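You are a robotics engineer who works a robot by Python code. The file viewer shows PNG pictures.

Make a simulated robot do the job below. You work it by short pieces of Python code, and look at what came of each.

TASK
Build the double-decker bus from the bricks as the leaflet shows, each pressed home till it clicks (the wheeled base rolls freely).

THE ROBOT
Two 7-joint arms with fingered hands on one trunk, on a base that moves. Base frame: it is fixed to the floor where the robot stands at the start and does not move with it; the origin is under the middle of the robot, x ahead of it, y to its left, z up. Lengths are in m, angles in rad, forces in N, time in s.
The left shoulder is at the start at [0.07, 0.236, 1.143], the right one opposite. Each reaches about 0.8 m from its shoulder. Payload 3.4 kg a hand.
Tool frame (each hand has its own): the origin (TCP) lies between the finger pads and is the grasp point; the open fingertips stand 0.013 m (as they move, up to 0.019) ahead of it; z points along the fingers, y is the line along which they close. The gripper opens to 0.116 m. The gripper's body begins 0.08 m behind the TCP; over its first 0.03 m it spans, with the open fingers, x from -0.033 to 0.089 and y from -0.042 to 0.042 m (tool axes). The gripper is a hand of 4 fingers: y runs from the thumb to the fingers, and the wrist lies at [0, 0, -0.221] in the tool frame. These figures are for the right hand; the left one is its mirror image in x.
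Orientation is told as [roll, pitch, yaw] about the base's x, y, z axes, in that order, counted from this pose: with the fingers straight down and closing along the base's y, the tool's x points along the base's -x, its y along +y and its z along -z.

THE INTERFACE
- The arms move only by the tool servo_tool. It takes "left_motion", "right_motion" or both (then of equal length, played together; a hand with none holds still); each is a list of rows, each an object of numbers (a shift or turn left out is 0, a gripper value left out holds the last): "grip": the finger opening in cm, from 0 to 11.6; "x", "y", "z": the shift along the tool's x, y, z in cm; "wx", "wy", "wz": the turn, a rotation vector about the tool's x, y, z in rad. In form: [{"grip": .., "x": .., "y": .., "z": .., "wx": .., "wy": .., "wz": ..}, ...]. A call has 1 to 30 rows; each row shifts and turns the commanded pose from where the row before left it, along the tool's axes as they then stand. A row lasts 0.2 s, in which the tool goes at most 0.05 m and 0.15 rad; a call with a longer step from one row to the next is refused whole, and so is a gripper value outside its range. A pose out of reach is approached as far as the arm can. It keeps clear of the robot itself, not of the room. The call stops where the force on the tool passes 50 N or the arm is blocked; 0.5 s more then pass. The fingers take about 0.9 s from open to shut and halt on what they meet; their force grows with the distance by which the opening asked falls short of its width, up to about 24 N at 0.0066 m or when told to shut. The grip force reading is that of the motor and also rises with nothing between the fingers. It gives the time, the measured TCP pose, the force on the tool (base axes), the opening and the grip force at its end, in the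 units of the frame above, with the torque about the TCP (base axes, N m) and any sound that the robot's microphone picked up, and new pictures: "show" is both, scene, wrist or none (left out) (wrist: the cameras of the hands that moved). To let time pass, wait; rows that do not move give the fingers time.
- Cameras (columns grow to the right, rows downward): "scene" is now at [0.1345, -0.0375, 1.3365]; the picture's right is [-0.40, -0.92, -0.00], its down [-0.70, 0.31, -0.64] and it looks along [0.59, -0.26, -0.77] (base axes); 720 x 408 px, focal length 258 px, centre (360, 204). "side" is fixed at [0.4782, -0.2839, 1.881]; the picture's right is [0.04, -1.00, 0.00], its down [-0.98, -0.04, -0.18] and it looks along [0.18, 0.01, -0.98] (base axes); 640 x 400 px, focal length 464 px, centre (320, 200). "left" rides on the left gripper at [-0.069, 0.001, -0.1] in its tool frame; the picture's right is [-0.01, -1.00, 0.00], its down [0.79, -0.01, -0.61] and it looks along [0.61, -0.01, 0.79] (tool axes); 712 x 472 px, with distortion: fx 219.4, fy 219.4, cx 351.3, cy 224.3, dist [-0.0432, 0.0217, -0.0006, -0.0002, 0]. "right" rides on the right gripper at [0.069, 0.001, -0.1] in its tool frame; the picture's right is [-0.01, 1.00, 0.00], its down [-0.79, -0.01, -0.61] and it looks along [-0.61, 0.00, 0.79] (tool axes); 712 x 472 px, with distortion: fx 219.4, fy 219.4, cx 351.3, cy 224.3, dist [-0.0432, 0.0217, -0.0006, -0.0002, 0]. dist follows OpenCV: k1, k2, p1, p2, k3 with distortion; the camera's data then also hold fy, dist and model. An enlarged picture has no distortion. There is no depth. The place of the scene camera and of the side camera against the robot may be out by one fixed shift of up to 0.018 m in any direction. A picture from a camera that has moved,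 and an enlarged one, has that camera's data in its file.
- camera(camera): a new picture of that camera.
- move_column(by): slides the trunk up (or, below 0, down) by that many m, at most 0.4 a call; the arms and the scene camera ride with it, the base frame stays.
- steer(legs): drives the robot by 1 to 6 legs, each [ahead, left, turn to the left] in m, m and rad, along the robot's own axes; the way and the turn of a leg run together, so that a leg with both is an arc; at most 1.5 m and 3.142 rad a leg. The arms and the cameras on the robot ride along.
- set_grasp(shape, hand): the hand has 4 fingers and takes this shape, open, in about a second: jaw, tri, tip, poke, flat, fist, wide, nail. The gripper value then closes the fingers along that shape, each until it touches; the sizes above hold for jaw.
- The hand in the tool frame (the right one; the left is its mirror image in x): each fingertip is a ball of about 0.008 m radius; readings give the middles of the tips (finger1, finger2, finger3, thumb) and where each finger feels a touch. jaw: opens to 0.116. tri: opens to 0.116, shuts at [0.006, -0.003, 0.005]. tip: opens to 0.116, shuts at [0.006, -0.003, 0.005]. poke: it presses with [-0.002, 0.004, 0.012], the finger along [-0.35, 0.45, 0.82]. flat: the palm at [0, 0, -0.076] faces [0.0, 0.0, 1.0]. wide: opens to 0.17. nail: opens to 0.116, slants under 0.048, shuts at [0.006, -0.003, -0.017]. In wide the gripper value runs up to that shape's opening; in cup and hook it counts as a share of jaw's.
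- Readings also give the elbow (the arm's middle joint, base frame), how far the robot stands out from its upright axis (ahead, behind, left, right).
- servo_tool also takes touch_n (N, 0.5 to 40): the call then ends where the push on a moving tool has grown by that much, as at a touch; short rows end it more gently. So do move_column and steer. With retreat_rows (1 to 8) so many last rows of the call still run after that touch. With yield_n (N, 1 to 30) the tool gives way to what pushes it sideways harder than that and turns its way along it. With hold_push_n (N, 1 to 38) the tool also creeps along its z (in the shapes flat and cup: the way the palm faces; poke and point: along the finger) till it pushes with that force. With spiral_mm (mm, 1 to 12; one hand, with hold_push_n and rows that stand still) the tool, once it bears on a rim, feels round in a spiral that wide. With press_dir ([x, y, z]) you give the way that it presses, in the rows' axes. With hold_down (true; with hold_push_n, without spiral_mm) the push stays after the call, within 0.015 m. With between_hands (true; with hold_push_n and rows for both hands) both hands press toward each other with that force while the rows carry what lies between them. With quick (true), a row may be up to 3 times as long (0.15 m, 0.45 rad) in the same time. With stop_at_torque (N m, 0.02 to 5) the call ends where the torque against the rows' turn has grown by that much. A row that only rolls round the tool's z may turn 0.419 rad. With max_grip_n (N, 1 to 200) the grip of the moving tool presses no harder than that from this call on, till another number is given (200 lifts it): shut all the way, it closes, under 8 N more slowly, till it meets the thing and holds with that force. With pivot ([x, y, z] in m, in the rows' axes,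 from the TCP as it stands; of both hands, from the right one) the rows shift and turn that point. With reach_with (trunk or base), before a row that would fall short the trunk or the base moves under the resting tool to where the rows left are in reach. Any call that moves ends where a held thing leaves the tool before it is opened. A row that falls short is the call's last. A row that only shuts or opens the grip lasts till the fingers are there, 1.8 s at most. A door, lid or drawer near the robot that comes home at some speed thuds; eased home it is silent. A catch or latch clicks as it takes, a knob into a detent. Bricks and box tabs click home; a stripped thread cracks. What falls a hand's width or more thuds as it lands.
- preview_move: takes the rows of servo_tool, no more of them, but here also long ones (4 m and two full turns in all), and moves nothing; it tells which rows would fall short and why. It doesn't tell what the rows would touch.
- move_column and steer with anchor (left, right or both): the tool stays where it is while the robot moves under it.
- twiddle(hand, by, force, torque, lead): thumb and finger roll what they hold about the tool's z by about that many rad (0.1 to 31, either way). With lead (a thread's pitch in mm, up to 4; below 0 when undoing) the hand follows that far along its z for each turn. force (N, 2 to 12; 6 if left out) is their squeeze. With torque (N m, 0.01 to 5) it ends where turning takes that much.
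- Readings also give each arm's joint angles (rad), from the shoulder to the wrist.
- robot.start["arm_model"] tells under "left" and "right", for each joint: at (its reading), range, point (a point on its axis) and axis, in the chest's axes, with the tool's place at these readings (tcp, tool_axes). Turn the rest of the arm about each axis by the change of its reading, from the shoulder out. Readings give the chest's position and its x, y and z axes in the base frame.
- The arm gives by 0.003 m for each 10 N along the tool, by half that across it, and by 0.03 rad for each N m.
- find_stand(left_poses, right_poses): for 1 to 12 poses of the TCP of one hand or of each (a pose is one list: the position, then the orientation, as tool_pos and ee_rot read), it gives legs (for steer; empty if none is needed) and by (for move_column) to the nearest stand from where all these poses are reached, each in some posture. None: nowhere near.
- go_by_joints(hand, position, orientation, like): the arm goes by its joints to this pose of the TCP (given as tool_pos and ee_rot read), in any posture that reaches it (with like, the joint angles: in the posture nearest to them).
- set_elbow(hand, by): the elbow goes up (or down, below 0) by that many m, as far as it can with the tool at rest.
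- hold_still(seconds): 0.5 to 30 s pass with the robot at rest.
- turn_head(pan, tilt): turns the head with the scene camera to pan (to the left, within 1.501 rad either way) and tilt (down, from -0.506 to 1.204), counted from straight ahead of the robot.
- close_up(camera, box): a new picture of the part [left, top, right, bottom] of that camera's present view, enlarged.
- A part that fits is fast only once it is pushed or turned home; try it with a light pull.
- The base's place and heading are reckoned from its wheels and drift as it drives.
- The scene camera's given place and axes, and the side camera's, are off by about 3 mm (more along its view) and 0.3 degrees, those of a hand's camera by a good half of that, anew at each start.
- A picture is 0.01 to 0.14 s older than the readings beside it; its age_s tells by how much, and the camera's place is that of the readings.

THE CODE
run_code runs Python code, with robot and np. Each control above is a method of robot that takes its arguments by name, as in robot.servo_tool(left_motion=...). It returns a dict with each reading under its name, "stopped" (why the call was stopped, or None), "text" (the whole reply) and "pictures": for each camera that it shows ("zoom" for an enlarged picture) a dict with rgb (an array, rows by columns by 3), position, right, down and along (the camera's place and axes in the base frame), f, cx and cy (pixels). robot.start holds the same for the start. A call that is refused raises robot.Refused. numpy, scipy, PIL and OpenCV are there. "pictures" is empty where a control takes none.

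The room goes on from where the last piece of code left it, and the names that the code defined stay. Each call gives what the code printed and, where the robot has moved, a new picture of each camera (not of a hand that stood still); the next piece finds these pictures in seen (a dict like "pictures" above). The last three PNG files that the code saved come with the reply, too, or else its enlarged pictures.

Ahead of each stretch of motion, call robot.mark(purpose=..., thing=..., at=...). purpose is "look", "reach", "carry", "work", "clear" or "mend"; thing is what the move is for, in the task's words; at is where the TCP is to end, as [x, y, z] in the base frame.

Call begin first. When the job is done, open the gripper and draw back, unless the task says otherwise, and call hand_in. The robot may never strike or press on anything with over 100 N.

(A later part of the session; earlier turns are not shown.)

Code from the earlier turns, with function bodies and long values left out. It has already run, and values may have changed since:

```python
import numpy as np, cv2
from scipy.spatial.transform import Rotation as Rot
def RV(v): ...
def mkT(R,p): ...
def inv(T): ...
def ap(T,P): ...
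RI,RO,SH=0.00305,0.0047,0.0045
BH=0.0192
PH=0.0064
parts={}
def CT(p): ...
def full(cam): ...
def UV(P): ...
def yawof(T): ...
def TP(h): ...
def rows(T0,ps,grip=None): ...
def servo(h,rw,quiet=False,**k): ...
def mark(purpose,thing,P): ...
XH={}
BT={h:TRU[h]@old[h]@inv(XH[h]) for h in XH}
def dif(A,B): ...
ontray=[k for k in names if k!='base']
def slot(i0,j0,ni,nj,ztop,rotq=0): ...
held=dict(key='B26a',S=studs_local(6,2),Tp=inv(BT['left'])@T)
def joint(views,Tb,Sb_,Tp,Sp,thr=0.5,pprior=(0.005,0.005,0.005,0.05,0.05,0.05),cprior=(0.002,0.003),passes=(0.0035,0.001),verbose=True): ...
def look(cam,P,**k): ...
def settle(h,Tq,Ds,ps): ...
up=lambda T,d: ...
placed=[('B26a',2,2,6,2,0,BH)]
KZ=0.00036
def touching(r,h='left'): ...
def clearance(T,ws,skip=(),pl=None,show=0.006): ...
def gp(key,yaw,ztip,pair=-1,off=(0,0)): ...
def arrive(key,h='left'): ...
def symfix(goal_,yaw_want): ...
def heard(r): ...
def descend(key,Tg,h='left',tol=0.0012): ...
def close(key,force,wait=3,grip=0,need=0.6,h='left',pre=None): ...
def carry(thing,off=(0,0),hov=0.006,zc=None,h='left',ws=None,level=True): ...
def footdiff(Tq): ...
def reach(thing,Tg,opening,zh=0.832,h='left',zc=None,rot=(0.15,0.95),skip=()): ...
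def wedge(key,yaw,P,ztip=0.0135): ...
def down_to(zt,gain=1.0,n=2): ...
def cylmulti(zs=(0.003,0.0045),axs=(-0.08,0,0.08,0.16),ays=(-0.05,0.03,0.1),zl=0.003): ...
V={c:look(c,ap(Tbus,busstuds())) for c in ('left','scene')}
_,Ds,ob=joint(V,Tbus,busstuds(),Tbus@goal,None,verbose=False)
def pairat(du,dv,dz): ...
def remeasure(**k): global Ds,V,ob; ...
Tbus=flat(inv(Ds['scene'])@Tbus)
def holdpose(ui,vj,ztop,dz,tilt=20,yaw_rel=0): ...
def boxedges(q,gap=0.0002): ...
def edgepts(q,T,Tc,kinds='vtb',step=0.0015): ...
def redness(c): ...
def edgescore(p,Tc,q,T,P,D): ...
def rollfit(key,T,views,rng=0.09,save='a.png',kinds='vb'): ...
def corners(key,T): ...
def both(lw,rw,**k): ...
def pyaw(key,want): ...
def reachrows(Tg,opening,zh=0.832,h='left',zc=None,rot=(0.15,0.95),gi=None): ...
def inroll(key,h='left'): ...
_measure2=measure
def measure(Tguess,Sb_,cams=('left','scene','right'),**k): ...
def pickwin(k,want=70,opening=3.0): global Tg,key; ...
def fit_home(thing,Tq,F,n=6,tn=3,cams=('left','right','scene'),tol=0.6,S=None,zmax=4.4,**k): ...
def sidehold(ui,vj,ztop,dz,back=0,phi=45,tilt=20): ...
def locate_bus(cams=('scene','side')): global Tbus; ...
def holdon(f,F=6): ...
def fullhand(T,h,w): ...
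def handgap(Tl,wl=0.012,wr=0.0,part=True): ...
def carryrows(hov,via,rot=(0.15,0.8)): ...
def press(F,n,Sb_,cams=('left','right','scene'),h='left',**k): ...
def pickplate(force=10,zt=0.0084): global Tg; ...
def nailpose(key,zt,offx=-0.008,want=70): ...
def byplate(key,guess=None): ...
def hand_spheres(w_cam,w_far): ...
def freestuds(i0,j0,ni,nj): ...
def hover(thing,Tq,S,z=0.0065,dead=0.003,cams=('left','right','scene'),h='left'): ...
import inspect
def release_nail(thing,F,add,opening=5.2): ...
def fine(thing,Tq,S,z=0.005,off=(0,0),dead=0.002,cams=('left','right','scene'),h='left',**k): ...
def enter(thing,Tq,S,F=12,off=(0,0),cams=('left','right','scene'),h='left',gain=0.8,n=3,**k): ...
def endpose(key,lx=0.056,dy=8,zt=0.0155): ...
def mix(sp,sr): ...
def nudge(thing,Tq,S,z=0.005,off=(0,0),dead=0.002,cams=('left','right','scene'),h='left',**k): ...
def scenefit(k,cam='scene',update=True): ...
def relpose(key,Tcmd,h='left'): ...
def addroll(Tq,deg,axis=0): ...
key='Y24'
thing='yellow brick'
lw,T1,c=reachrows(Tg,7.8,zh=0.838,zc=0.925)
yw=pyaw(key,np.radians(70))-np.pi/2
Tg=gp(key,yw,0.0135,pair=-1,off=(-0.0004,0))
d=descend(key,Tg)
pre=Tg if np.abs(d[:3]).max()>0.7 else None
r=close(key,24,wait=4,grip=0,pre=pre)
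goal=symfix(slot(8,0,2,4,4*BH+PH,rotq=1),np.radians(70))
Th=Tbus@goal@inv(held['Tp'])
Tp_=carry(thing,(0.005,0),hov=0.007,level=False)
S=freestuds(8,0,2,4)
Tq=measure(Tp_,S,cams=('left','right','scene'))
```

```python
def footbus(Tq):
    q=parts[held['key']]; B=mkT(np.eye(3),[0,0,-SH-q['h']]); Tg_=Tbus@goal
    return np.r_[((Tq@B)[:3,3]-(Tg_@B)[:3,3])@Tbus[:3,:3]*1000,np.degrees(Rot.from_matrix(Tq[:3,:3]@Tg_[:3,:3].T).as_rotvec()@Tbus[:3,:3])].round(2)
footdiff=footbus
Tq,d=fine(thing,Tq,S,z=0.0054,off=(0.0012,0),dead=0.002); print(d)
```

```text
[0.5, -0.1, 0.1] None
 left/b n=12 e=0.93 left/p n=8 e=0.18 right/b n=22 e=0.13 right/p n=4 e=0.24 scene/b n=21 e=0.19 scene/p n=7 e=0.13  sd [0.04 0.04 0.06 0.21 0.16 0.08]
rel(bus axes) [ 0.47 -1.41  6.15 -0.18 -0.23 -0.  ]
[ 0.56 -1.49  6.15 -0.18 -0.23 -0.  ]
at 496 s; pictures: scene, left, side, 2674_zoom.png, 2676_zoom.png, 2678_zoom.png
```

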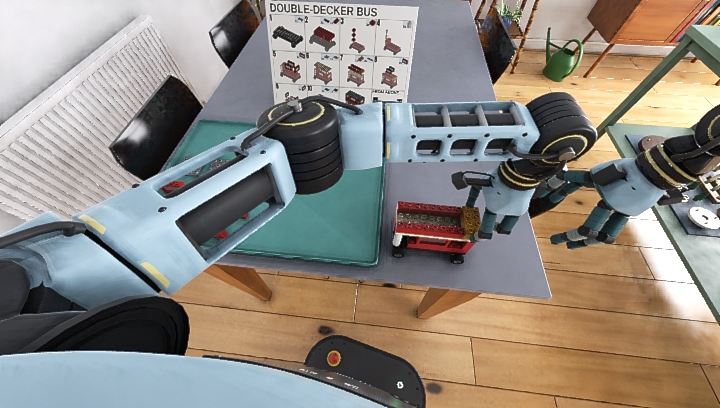

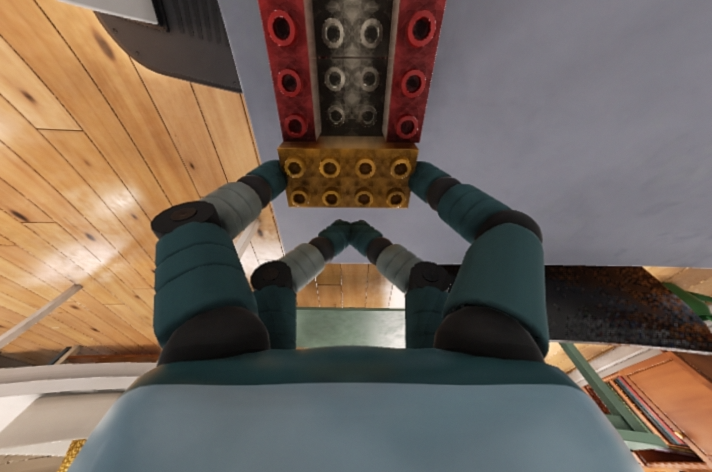

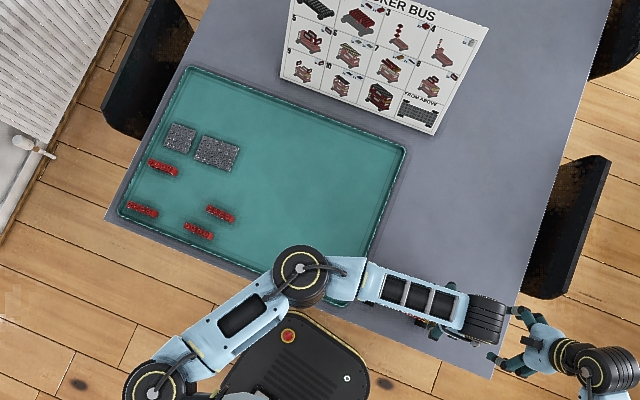

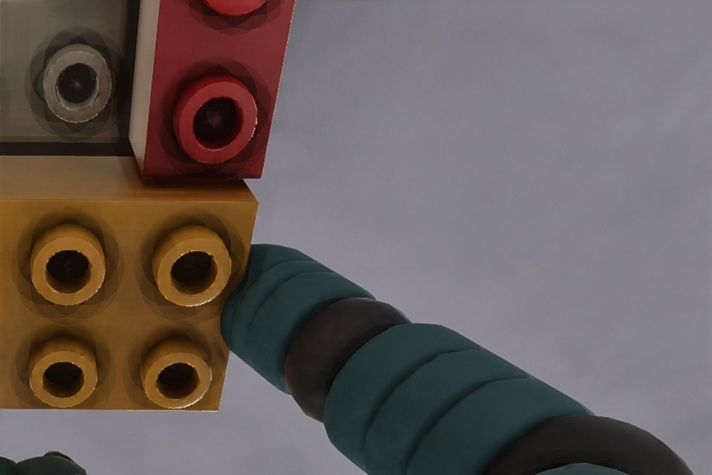

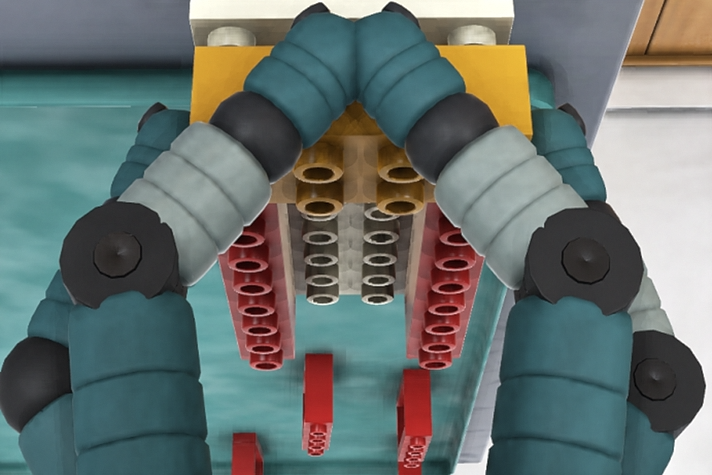

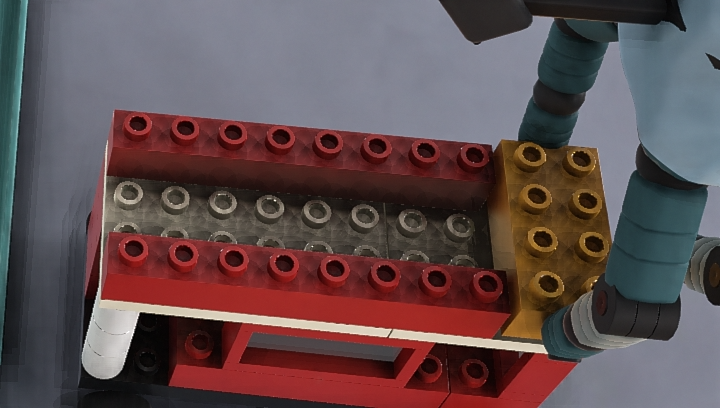

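```python
Tq,d=nudge(thing,Tq,S,z=0.0052,off=(0.0003,0)); print(d)
if abs(d[0])<0.7 and abs(d[1])<0.7 and abs(d[5])<0.4:
    Tq,d,r=enter(thing,Tq,S,F=9,gain=0.9); print(d)
```

```text
[-0.4, -0.9, 0.9] None
 left/b n=12 e=0.92 left/p n=8 e=0.13 right/b n=23 e=0.15 right/p n=4 e=0.24 scene/b n=22 e=0.19 scene/p n=7 e=0.18  sd [0.04 0.04 0.06 0.21 0.16 0.08]
rel(bus axes) [ 0.52  0.45  5.2  -0.28 -0.32  0.  ]
[ 0.65  0.34  5.2  -0.28 -0.32  0.  ]
left t=497.7 uvz [0.3735 0.6008 0.8762] rp [0.017 0.001] yaw 69.93 F [-1.4, 0.3, 9.6] M [0.17, -0.06, 0.03] w 0.036 g 24.3 | left_touch: [[-0.0194, 0.0339, 0.0049], -, -, [-0.0183, -0.0303, 0.0042]] ; left joints allow a turn about the tool's z of: [4.363, -1.571]
 left/b n=12 e=0.83 left/p n=8 e=0.16 right/b n=26 e=0.20 right/p n=4 e=0.31 scene/b n=21 e=0.15 scene/p n=7 e=0.13  sd [0.04 0.04 0.06 0.21 0.16 0.08]
rel(bus axes) [ 0.1   0.08  3.01 -0.1  -0.19  0.  ]
[ 0.17  0.04  3.01 -0.1  -0.19  0.  ]
at 498 s; pictures: scene, left, side, 2695_zoom.png, 2697_zoom.png, 2699_zoom.png
```

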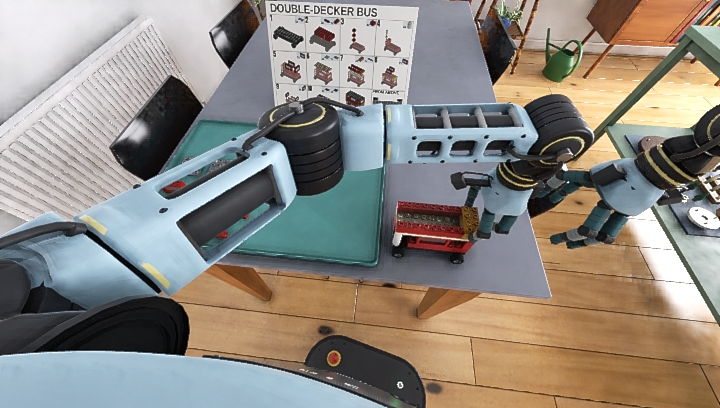

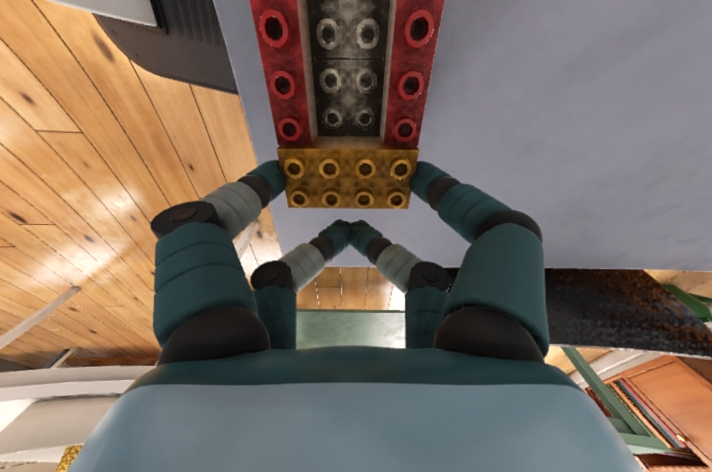

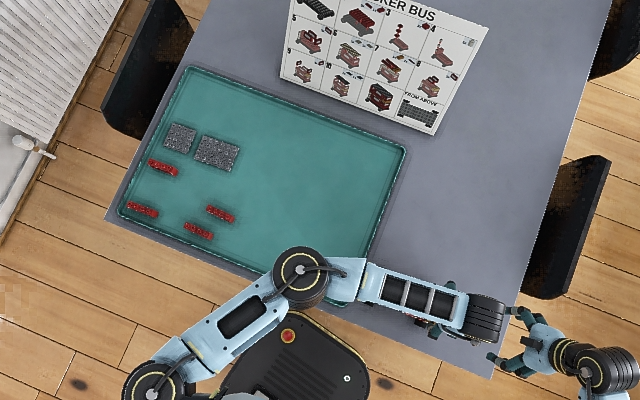

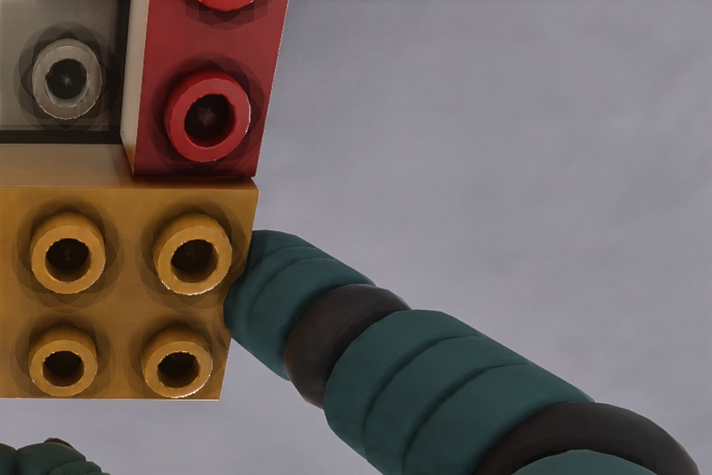

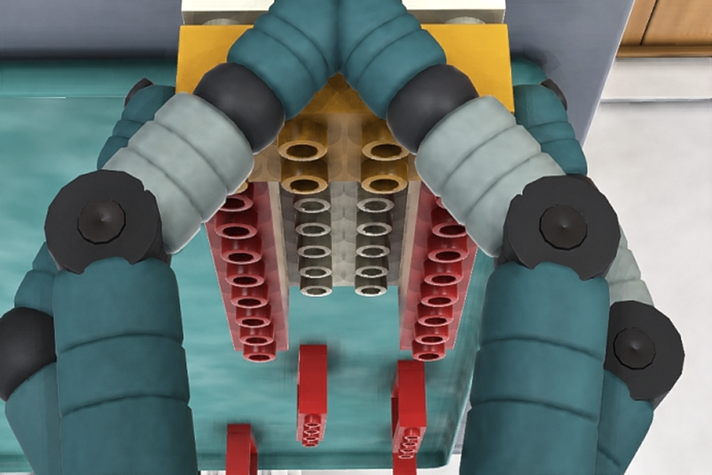

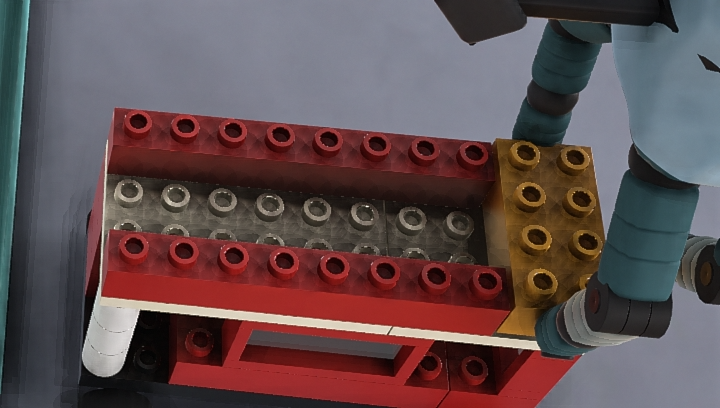

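```python
Tq,d,r=press(30,7,S); print(d,heard(r),r['left_fingertips'], dif(Tbus,inv(Ds['scene'])@Tbus))
```

```text
left t=499.2 uvz [0.3715 0.6011 0.8721] rp [ 0.014 -0.012] yaw 69.59 F [1.9, 0.3, 28.3] M [0.55, -0.1, -0.03] w 0.0356 g 23.5 | left_touch: [[-0.0191, 0.0337, 0.0034], -, -, [-0.0191, -0.0301, 0.0027]] ; left joints allow a turn about the tool's z of: [4.363, -1.571] ; heard: click
 left/b n=12 e=0.93 left/p n=8 e=0.18 right/b n=26 e=0.16 right/p n=5 e=0.23 scene/b n=20 e=0.17 scene/p n=7 e=0.10  sd [0.03 0.04 0.05 0.2  0.13 0.07]
rel(bus axes) [ 0.12  0.06 -0.22 -0.11 -0.04  0.01]
[ 0.13  0.01 -0.22 -0.11 -0.04  0.01] ['heard: click'] [[-0.019, 0.0383, 0.0041], [0.0189, 0.0041, 0.0038], [0.0186, -0.0036, 0.0026], [-0.0193, -0.0341, 0.003]] [-1.64  0.3   0.34  0.17  0.03  0.08]
at 499 s; pictures: scene, left, side, 2706_zoom.png, 2708_zoom.png, 2710_zoom.png
```

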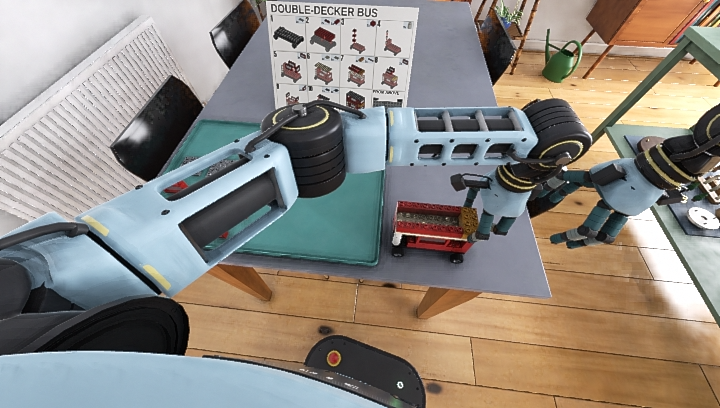

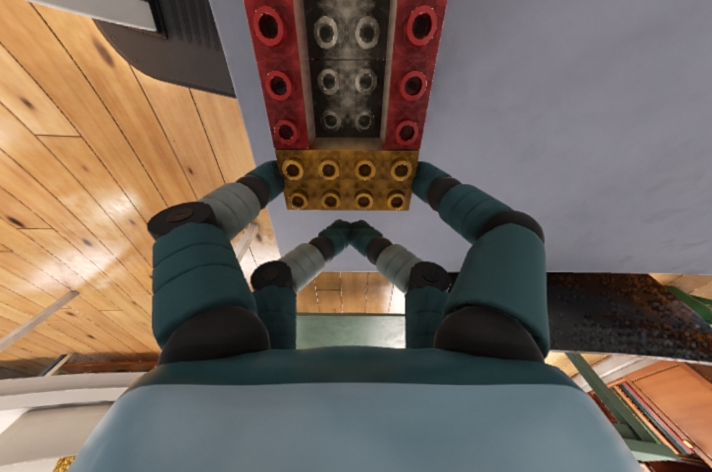

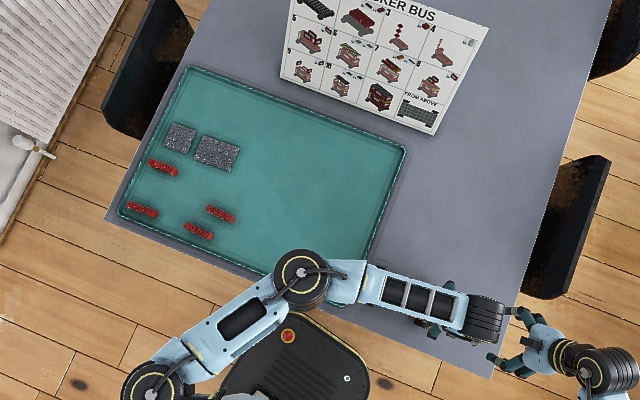

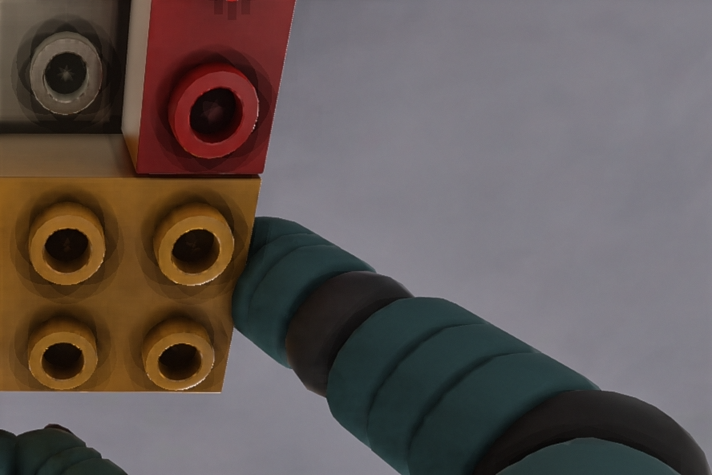

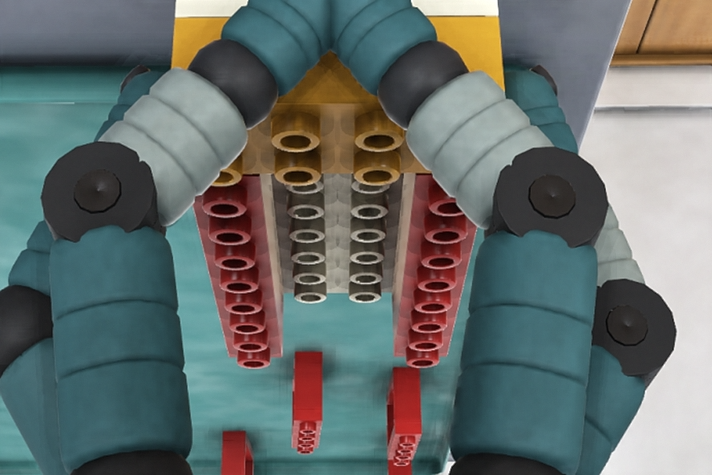

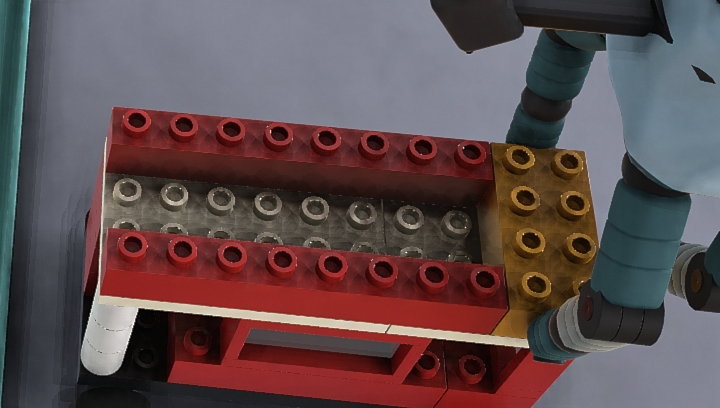

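```python
dd=KZ*28.3*100
mark('clear',thing,TP('left')[:3,3]+[0,0,0.04])
r=servo('left',[dict(z=-dd*0.6),dict(z=-dd*0.4),dict(grip=7.8)],max_grip_n=6); print(r['left_fingertips'])
placed.append(('Y24',8,0,2,4,3*BH+PH,4*BH+PH)); ontray.remove('Y24')
p0=full('left'); BT['left']=CT(p0)@inv(XH['left'])
print(touching(r,'left'),r['left_grasp_force'], ontray)
for k in ('W1','W2','W3','W4'):
    q=parts[k]; print(k,UV([q['x'],q['y'],q['z']]),np.degrees(q['a']))
    for want in (70,):
        T=gp(k,pyaw(k,np.radians(want)),0.0356,pair=0); print('  ',np.degrees(yawof(T)),clearance(T,[(0.032,0.032),(0.008,0.008)],skip=[k],show=0.02))
```

```text
left t=501.0 uvz [0.3727 0.6011 0.8697] rp [0.015 0.001] yaw 69.59 F [-0.1, -0.6, 0.4] M [0.0, 0.0, -0.04] w 0.0782 g 0.1 | left joints allow a turn about the tool's z of: [4.363, -1.571]
[[-0.0193, 0.0492, 0.0049], [0.0188, 0.0459, 0.0048], [0.0189, -0.0462, 0.0054], [-0.0187, -0.0479, 0.0047]]
False 0.1 ['G44', 'G46', 'W1', 'W2', 'W3', 'W4']
W1 [-0.3556  0.6656  0.8084] -108.00499509224032
   71.99500490775968 {}
W2 [-0.1774  0.6141  0.8084] -112.89595073037788
   67.10404926962212 {'f1-W4': 13.6, 'f2-W4': 18.2}
W3 [-0.3556  0.5531  0.8084] -108.04785428924943
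   71.95214571075057 {'f1-rimN': 15.7, 'f2-rimN': 16.0}
W4 [-0.2086  0.5569  0.8084] -111.93161877960206
   68.06838122039794 {'f3-W2': 13.5, 'f2-rimN': 16.7, 'f1-rimN': 17.2, 'th-W2': 19.0}
at 501 s; pictures: scene, left, side
```

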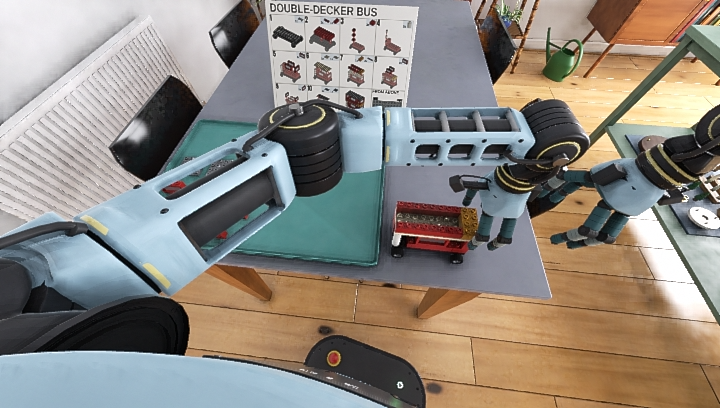

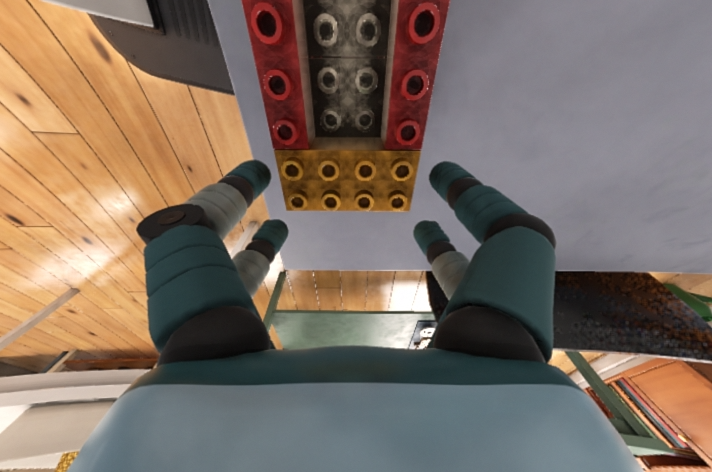

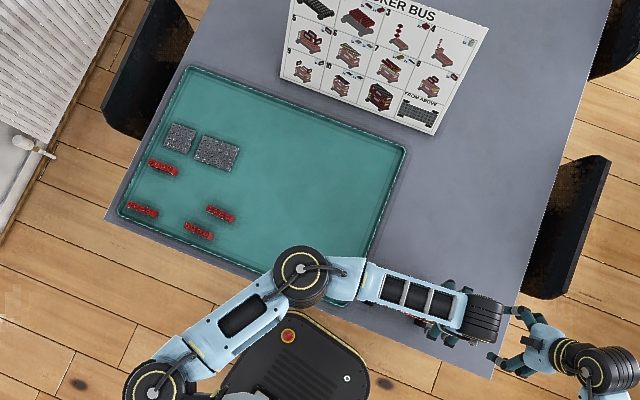

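```python
thing='window'
pickwin('W2',want=70)
print(UV(Tbus[:3,3]),np.degrees(yawof(Tbus)))
z=robot.close_up(camera='scene',box=[265,45,415,125])
```

```text
{}
path 16 [(np.float64(12.9), '@Y24', 0, 7), (np.float64(9.7), '@La', 0, 11)]
left t=505.4 uvz [-0.179   0.6137  0.8326] rp [-0.003 -0.003] yaw 67.12 F [0.2, 0.9, -0.3] M [0.01, 0.0, -0.04] w 0.0287 g 0.0 | left joints allow a turn about the tool's z of: [3.491, -2.269]
left pnp [-0.0007 -0.0016  0.0007  0.0013  0.0007 -0.0015] 8 0.051
arrive [ 1.91  0.98 -0.54  0.04 -0.14 -0.05]
refit W2 4 0.09 [-0.02 -0.    0.01  0.   -0.    0.06]
bus scene 32 0.07 peak 20.1/17.1 [0.2902 0.5969 0.7974] [-1.68  0.18  0.49  0.09  0.02  0.04]
bus side 38 0.09 peak 19.2/16.6 [0.2901 0.5968 0.7976] [-1.73  0.13  0.71  0.03  0.03  0.  ]
left t=506.3 uvz [-0.1786  0.615   0.8059] rp [-0.003  0.007] yaw 67.12 F [-0.4, 0.2, 0.3] M [0.0, 0.02, 0.01] w 0.0287 g 0.0 | left joints allow a turn about the tool's z of: [3.491, -2.269]
down [0.2  0.42 0.65 0.04 0.41 0.  ]
left t=508.3 uvz [-0.1786  0.615   0.8058] rp [-0.003  0.007] yaw 67.12 F [-0.2, 0.1, 0.6] M [-0.03, 0.01, -0.01] w 0.0126 g 23.7 | left_touch: [[-0.0196, 0.0085, 0.0045], [0.0178, 0.0077, 0.0033], [0.0196, -0.0079, 0.005], [-0.0191, -0.0068, 0.0031]] ; left joints allow a turn about the tool's z of: [3.491, -2.269]
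[[-0.019, 0.0145, 0.0034], [0.0189, 0.0134, 0.0038], [0.0189, -0.0125, 0.0042], [-0.0196, -0.0109, 0.0036]]
inhand 4 0.06 [-0.21 -1.26  1.4  -0.    0.57  1.46]
in tool [-0.0004  0.0008 -0.0044]
roll 1.95 [(np.float64(1.95), np.float32(21.3))]
in tool [-0.3714  0.8303 -4.3777] axis [ 0.018   0.0331 -0.9993]
[0.2902 0.5969 0.7969] 70.11985866132063
at 508 s; pictures: scene, left, side, a.png
```

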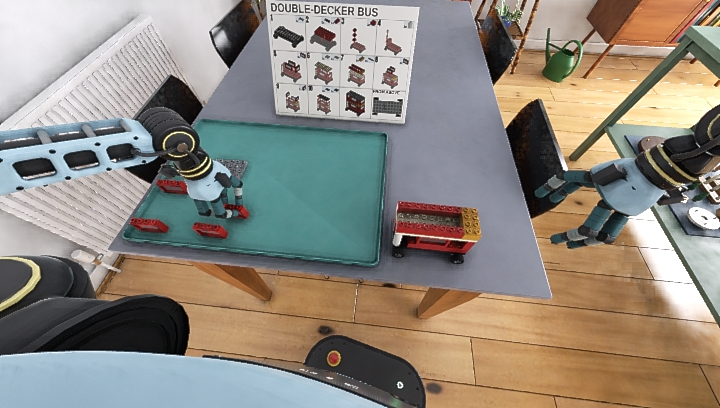

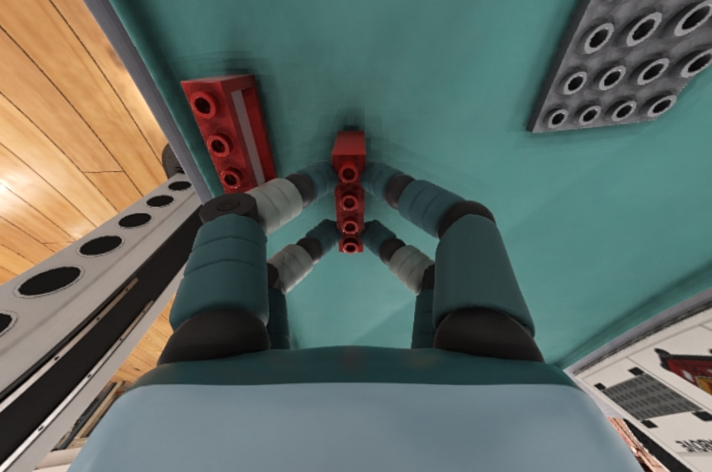

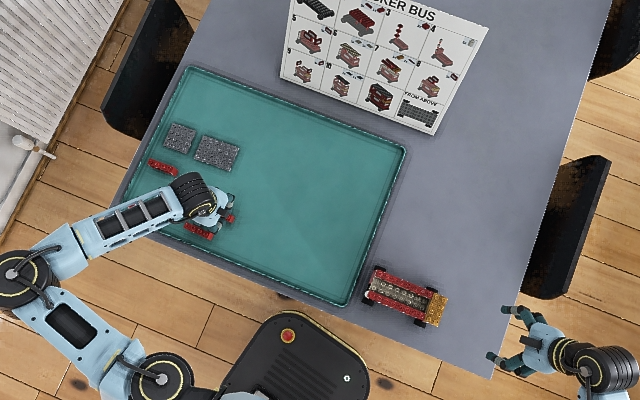

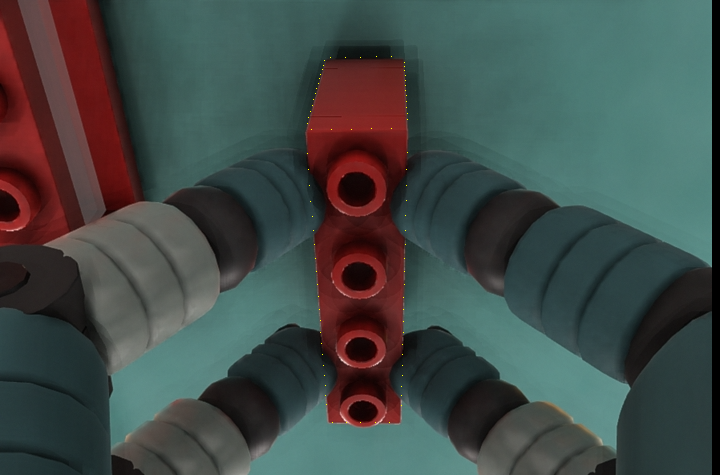

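```python
a=robot.close_up(camera='scene',box=[340,50,412,92])
b=robot.close_up(camera='scene',box=[272,82,344,122])
c=robot.close_up(camera='scene',box=[338,82,410,124])
```

```text
at 508 s; pictures: 2736_zoom.png, 2737_zoom.png, 2738_zoom.png
```

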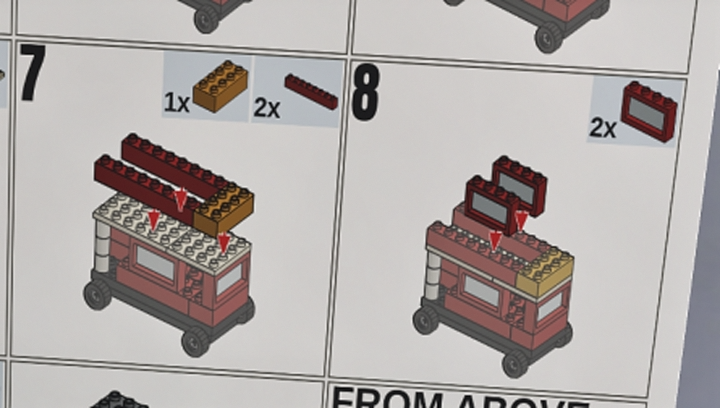

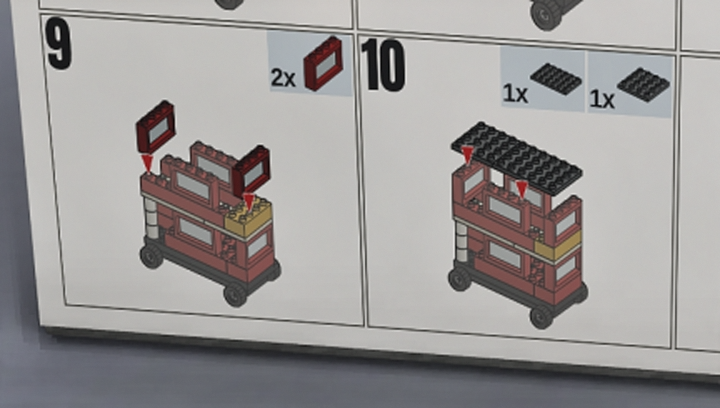

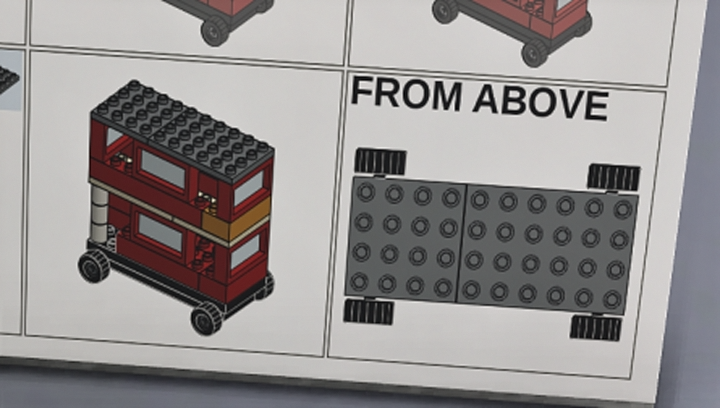

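```python
goal=symfix(slot(3,3,4,1,6*BH+PH),np.radians(70))
Tp_=carry(thing,(0,0),hov=0.005,level=False)
S=freestuds(3,3,4,1)
Tq=measure(Tp_,S,cams=('left','right','scene')); d=footdiff(Tq)
if np.abs(d[:2]).max()<4 and np.abs(d[3:]).max()<4:
    Tq,d=fine(thing,Tq,S,z=0.0054,dead=0.003); print(d)
```

```text
tilt [-1.9   1.03  0.02]
path clearance (np.float64(0.005990826320299937), '@La', 14, 15)
left t=512.7 uvz [0.2868 0.6236 0.9212] rp [0.031 0.017] yaw 68.33 F [-0.7, -0.7, -0.1] M [0.0, 0.02, -0.05] w 0.0125 g 23.9 | left_touch: [[-0.0188, 0.0086, 0.0041], [0.0183, 0.0081, 0.0042], [0.019, -0.0081, 0.0041], [-0.0191, -0.0067, 0.0036]] ; left joints allow a turn about the tool's z of: [4.363, -1.571]
 left/b n=21 e=0.38 left/p n=4 e=2.77 right/b n=27 e=0.29 right/p n=3 e=4.76 scene/b n=27 e=0.14  sd [0.13 0.11 0.08 2.85 0.21 0.1 ]
rel(bus axes) [-3.55  0.68 10.26 -0.   -0.45 -0.3 ]
roll 0.23 [(np.float64(-1.72), np.float32(5.3)), (np.float64(0.23), np.float32(34.3)), (np.float64(-3.21), np.float32(15.5))]
FOOT (bus axes) [-3.2077  0.8528 10.2584] rot [ 0.2292 -0.4524 -0.303 ]
[0.1, -1.0, 1.9] None
 left/b n=22 e=0.32 left/p n=4 e=0.17 right/b n=1 e=0.24 right/p n=3 e=0.53 scene/b n=24 e=0.13 scene/p n=2 e=0.38  sd [0.1  0.09 0.16 2.85 0.21 0.1 ]
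rel(bus axes) [ 2.58 -0.52  4.37  0.   -0.11 -0.32]
roll 1.26 [(np.float64(-0.34), np.float32(18.1)), (np.float64(1.6), np.float32(37.5)), (np.float64(-0.11), np.float32(16.1))]
FOOT (bus axes) [2.6665 0.4196 4.3757] rot [ 1.2605 -0.1172 -0.319 ]
[ 2.67  0.42  4.38  1.26 -0.12 -0.32]
at 514 s; pictures: scene, left, side, a.png
```

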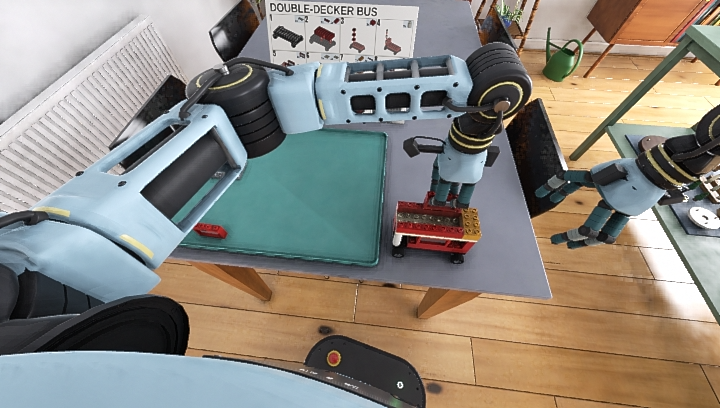

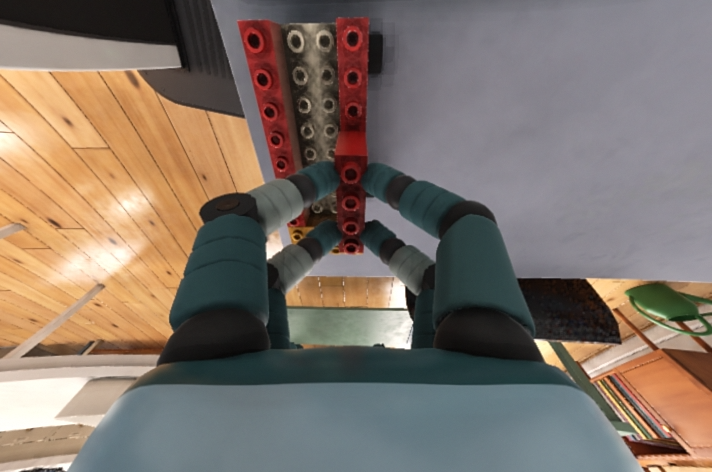

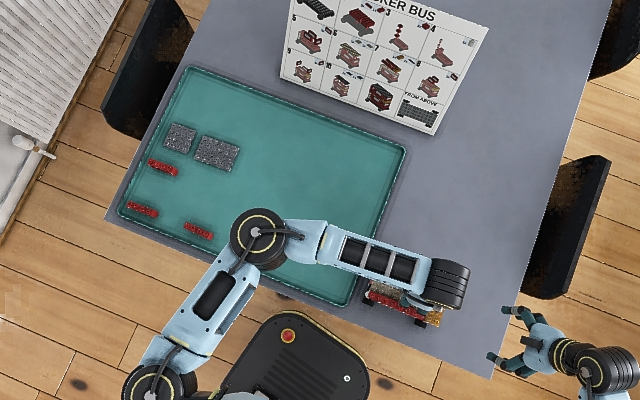

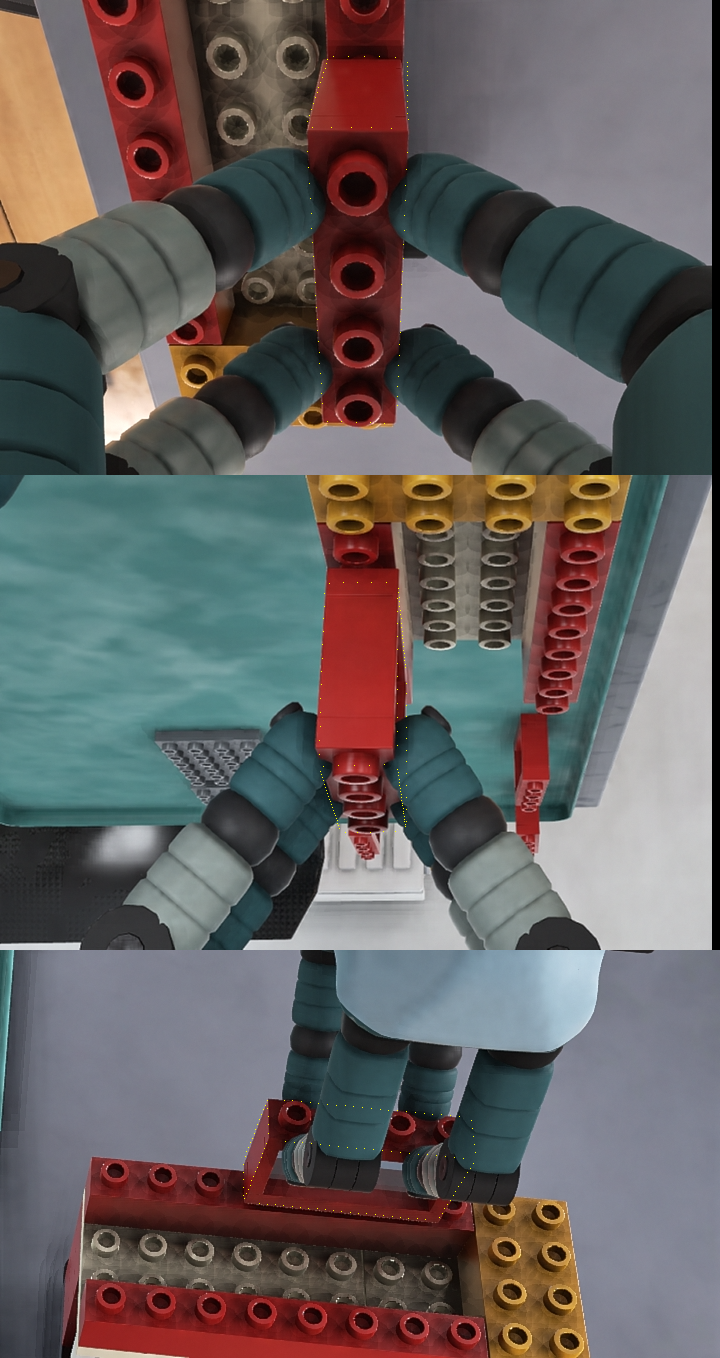

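```python
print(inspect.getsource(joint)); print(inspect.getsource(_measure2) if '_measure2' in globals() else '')
Tq=measure(Tq,S,cams=('left','right','scene')); print(footdiff(Tq))
```

```text
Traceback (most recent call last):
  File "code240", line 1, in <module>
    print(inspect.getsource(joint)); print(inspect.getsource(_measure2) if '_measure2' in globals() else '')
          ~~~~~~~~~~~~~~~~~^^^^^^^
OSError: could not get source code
at 514 s; pictures: none, as the robot has not moved
```

```python
Tq=measure(Tq,S,cams=('left','right','scene')); print(footdiff(Tq))
print({c:dif(Tbus,inv(Ds[c])@Tbus) for c in Ds})
```

```text
(views, Tb, Sb_, Tp, Sp, thr=0.5, pprior=(0.005, 0.005, 0.005, 0.05, 0.05, 0.05), cprior=(0.002, 0.003), passes=(0.0035, 0.001), verbose=True)
 left/b n=22 e=0.39 left/p n=4 e=0.12 right/b n=1 e=0.16 right/p n=1 e=0.18 scene/b n=24 e=0.17 scene/p n=2 e=0.25  sd [0.1  0.08 0.16 2.85 0.21 0.11]
rel(bus axes) [ 2.65 -0.3   4.21  1.26 -0.19 -0.55]
roll 0.11 [(np.float64(-2.29), np.float32(18.6)), (np.float64(0.34), np.float32(33.1)), (np.float64(-2.29), np.float32(17.8))]
FOOT (bus axes) [2.7942 0.7291 4.2232] rot [ 1.3751 -0.1893 -0.5513]
[ 2.79  0.73  4.22  1.38 -0.19 -0.55]
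{'left': array([ 1.28,  2.4 ,  0.04,  0.06,  0.09, -0.05]), 'right': array([ 1.36,  1.16,  2.02, -0.14, -0.01, -0.1 ]), 'scene': array([ 0.93, -0.11,  0.54,  0.09,  0.05,  0.02])}
at 514 s; pictures: a.png
```

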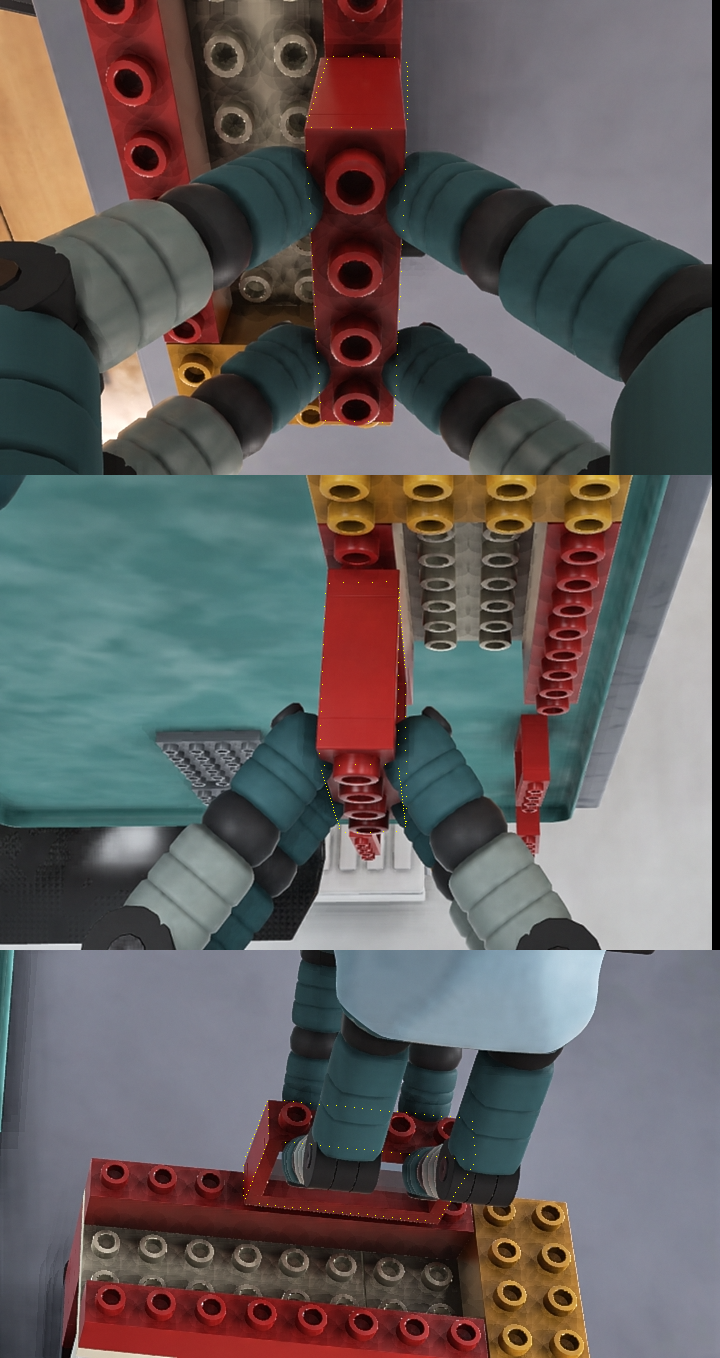

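```python
def measure(Tguess,Sb_,cams=('left','right','scene'),pcams=None,rollcams=None,**k):
    global V,Ds,ob
    q=parts[held['key']]; h=held.get('h','left'); thin=(q['m']==1 and q['n']>1)
    P=np.concatenate([ap(Tbus,Sb_),ap(Tguess,held['S'])])
    V={c:look(c,P) for c in cams}
    _,D0,ob0=joint(V,Tbus,Sb_,Tguess,None,verbose=False,cprior=(0.003,0.005))
    T0=D0[h]@CT(V[h][0])@inv(XH[h])@held['Tp']
    pcams=pcams or [c for c in cams if not (thin and q['h']>0.03 and c=='right')]
    V2={c:[dict(p,T=D0[c]@CT(p)) for p in V[c]] for c in pcams}
    Tq,D1,ob=joint(V2,Tbus,Sb_,T0,held['S'],passes=(0.002,0.001),**k)
    Ds={c:(D1[c]@D0[c] if c in D1 else D0[c]) for c in cams}
    print('cam shifts',{c:dif(Tbus,inv(Ds[c])@Tbus)[:3] for c in Ds},'vs in-hand',dif(T0,Tq))
    if thin:
        a=Rot.from_matrix(Tq[:3,:3].T@(Tbus@goal)[:3,:3]).as_rotvec()[0]; Tq=Tq@mkT(RV([a,0,0]),[0,0,0])
        views=[]
        for c in (rollcams or cams):
            p=look(c,ap(inv(Ds[c]),corners(held['key'],Tq)),tiles=False)[0]; views.append((p,Ds[c]@CT(p)))
        Tq=rollfit(held['key'],Tq,views)
    print('FOOT',footbus(Tq))
    return Tq
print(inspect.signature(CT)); p=V['left'][0]; print('T' in p, np.allclose(CT(dict(p,T=np.eye(4))),np.eye(4)))
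settle('left',Tq,Ds,V['left'])
Tq=measure(Tq,S)
```

```text
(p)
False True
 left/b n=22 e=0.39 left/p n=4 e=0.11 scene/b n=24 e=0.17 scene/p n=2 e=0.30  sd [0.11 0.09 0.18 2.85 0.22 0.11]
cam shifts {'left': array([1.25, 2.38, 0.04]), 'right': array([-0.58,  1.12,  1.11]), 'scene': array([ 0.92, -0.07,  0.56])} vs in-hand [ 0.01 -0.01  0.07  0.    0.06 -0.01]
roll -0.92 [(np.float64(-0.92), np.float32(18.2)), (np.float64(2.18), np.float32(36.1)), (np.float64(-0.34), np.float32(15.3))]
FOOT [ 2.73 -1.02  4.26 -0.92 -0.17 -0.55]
at 514 s; pictures: a.png
```

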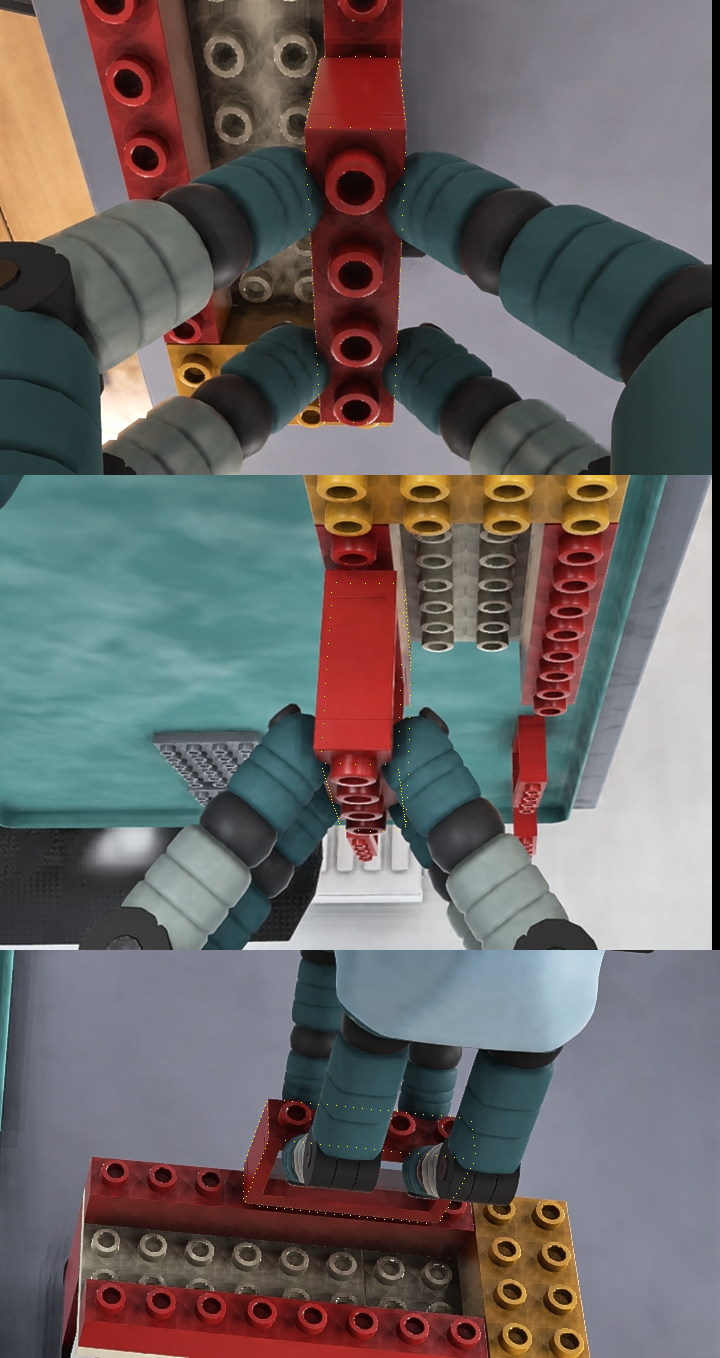

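```python
P=np.concatenate([ap(Tbus,S)])
Vr={'right':look('right',P)}
_,Dr,obr=joint(Vr,Tbus,S,Tq,None,verbose=True,cprior=(0.003,0.005)); print(dif(Tbus,inv(Dr['right'])@Tbus))
F0=ap(Tbus@goal,[[0.032,0,-SH-2*BH]]); F1=ap(Tbus@goal,[[-0.032,0,-SH-2*BH]])
a=look('right',np.concatenate([F0,F1+[0,0,0.0]]) if False else F0+np.array([[0,0,0.004],[0,0,-0.01],[0.012,0,0],[-0.012,0,0]]),tiles=False)
b=look('left',F1+np.array([[0,0,0.004],[0,0,-0.01],[0.012,0,0],[-0.012,0,0]]),tiles=False)
```

```text
right/b n=1 e=0.01  sd [5.   5.   5.   2.85 2.85 2.85]
[-0.59  1.14  1.13  0.01 -0.    0.  ]
at 514 s; pictures: 2795_zoom.png, 2797_zoom.png, 2799_zoom.png
```

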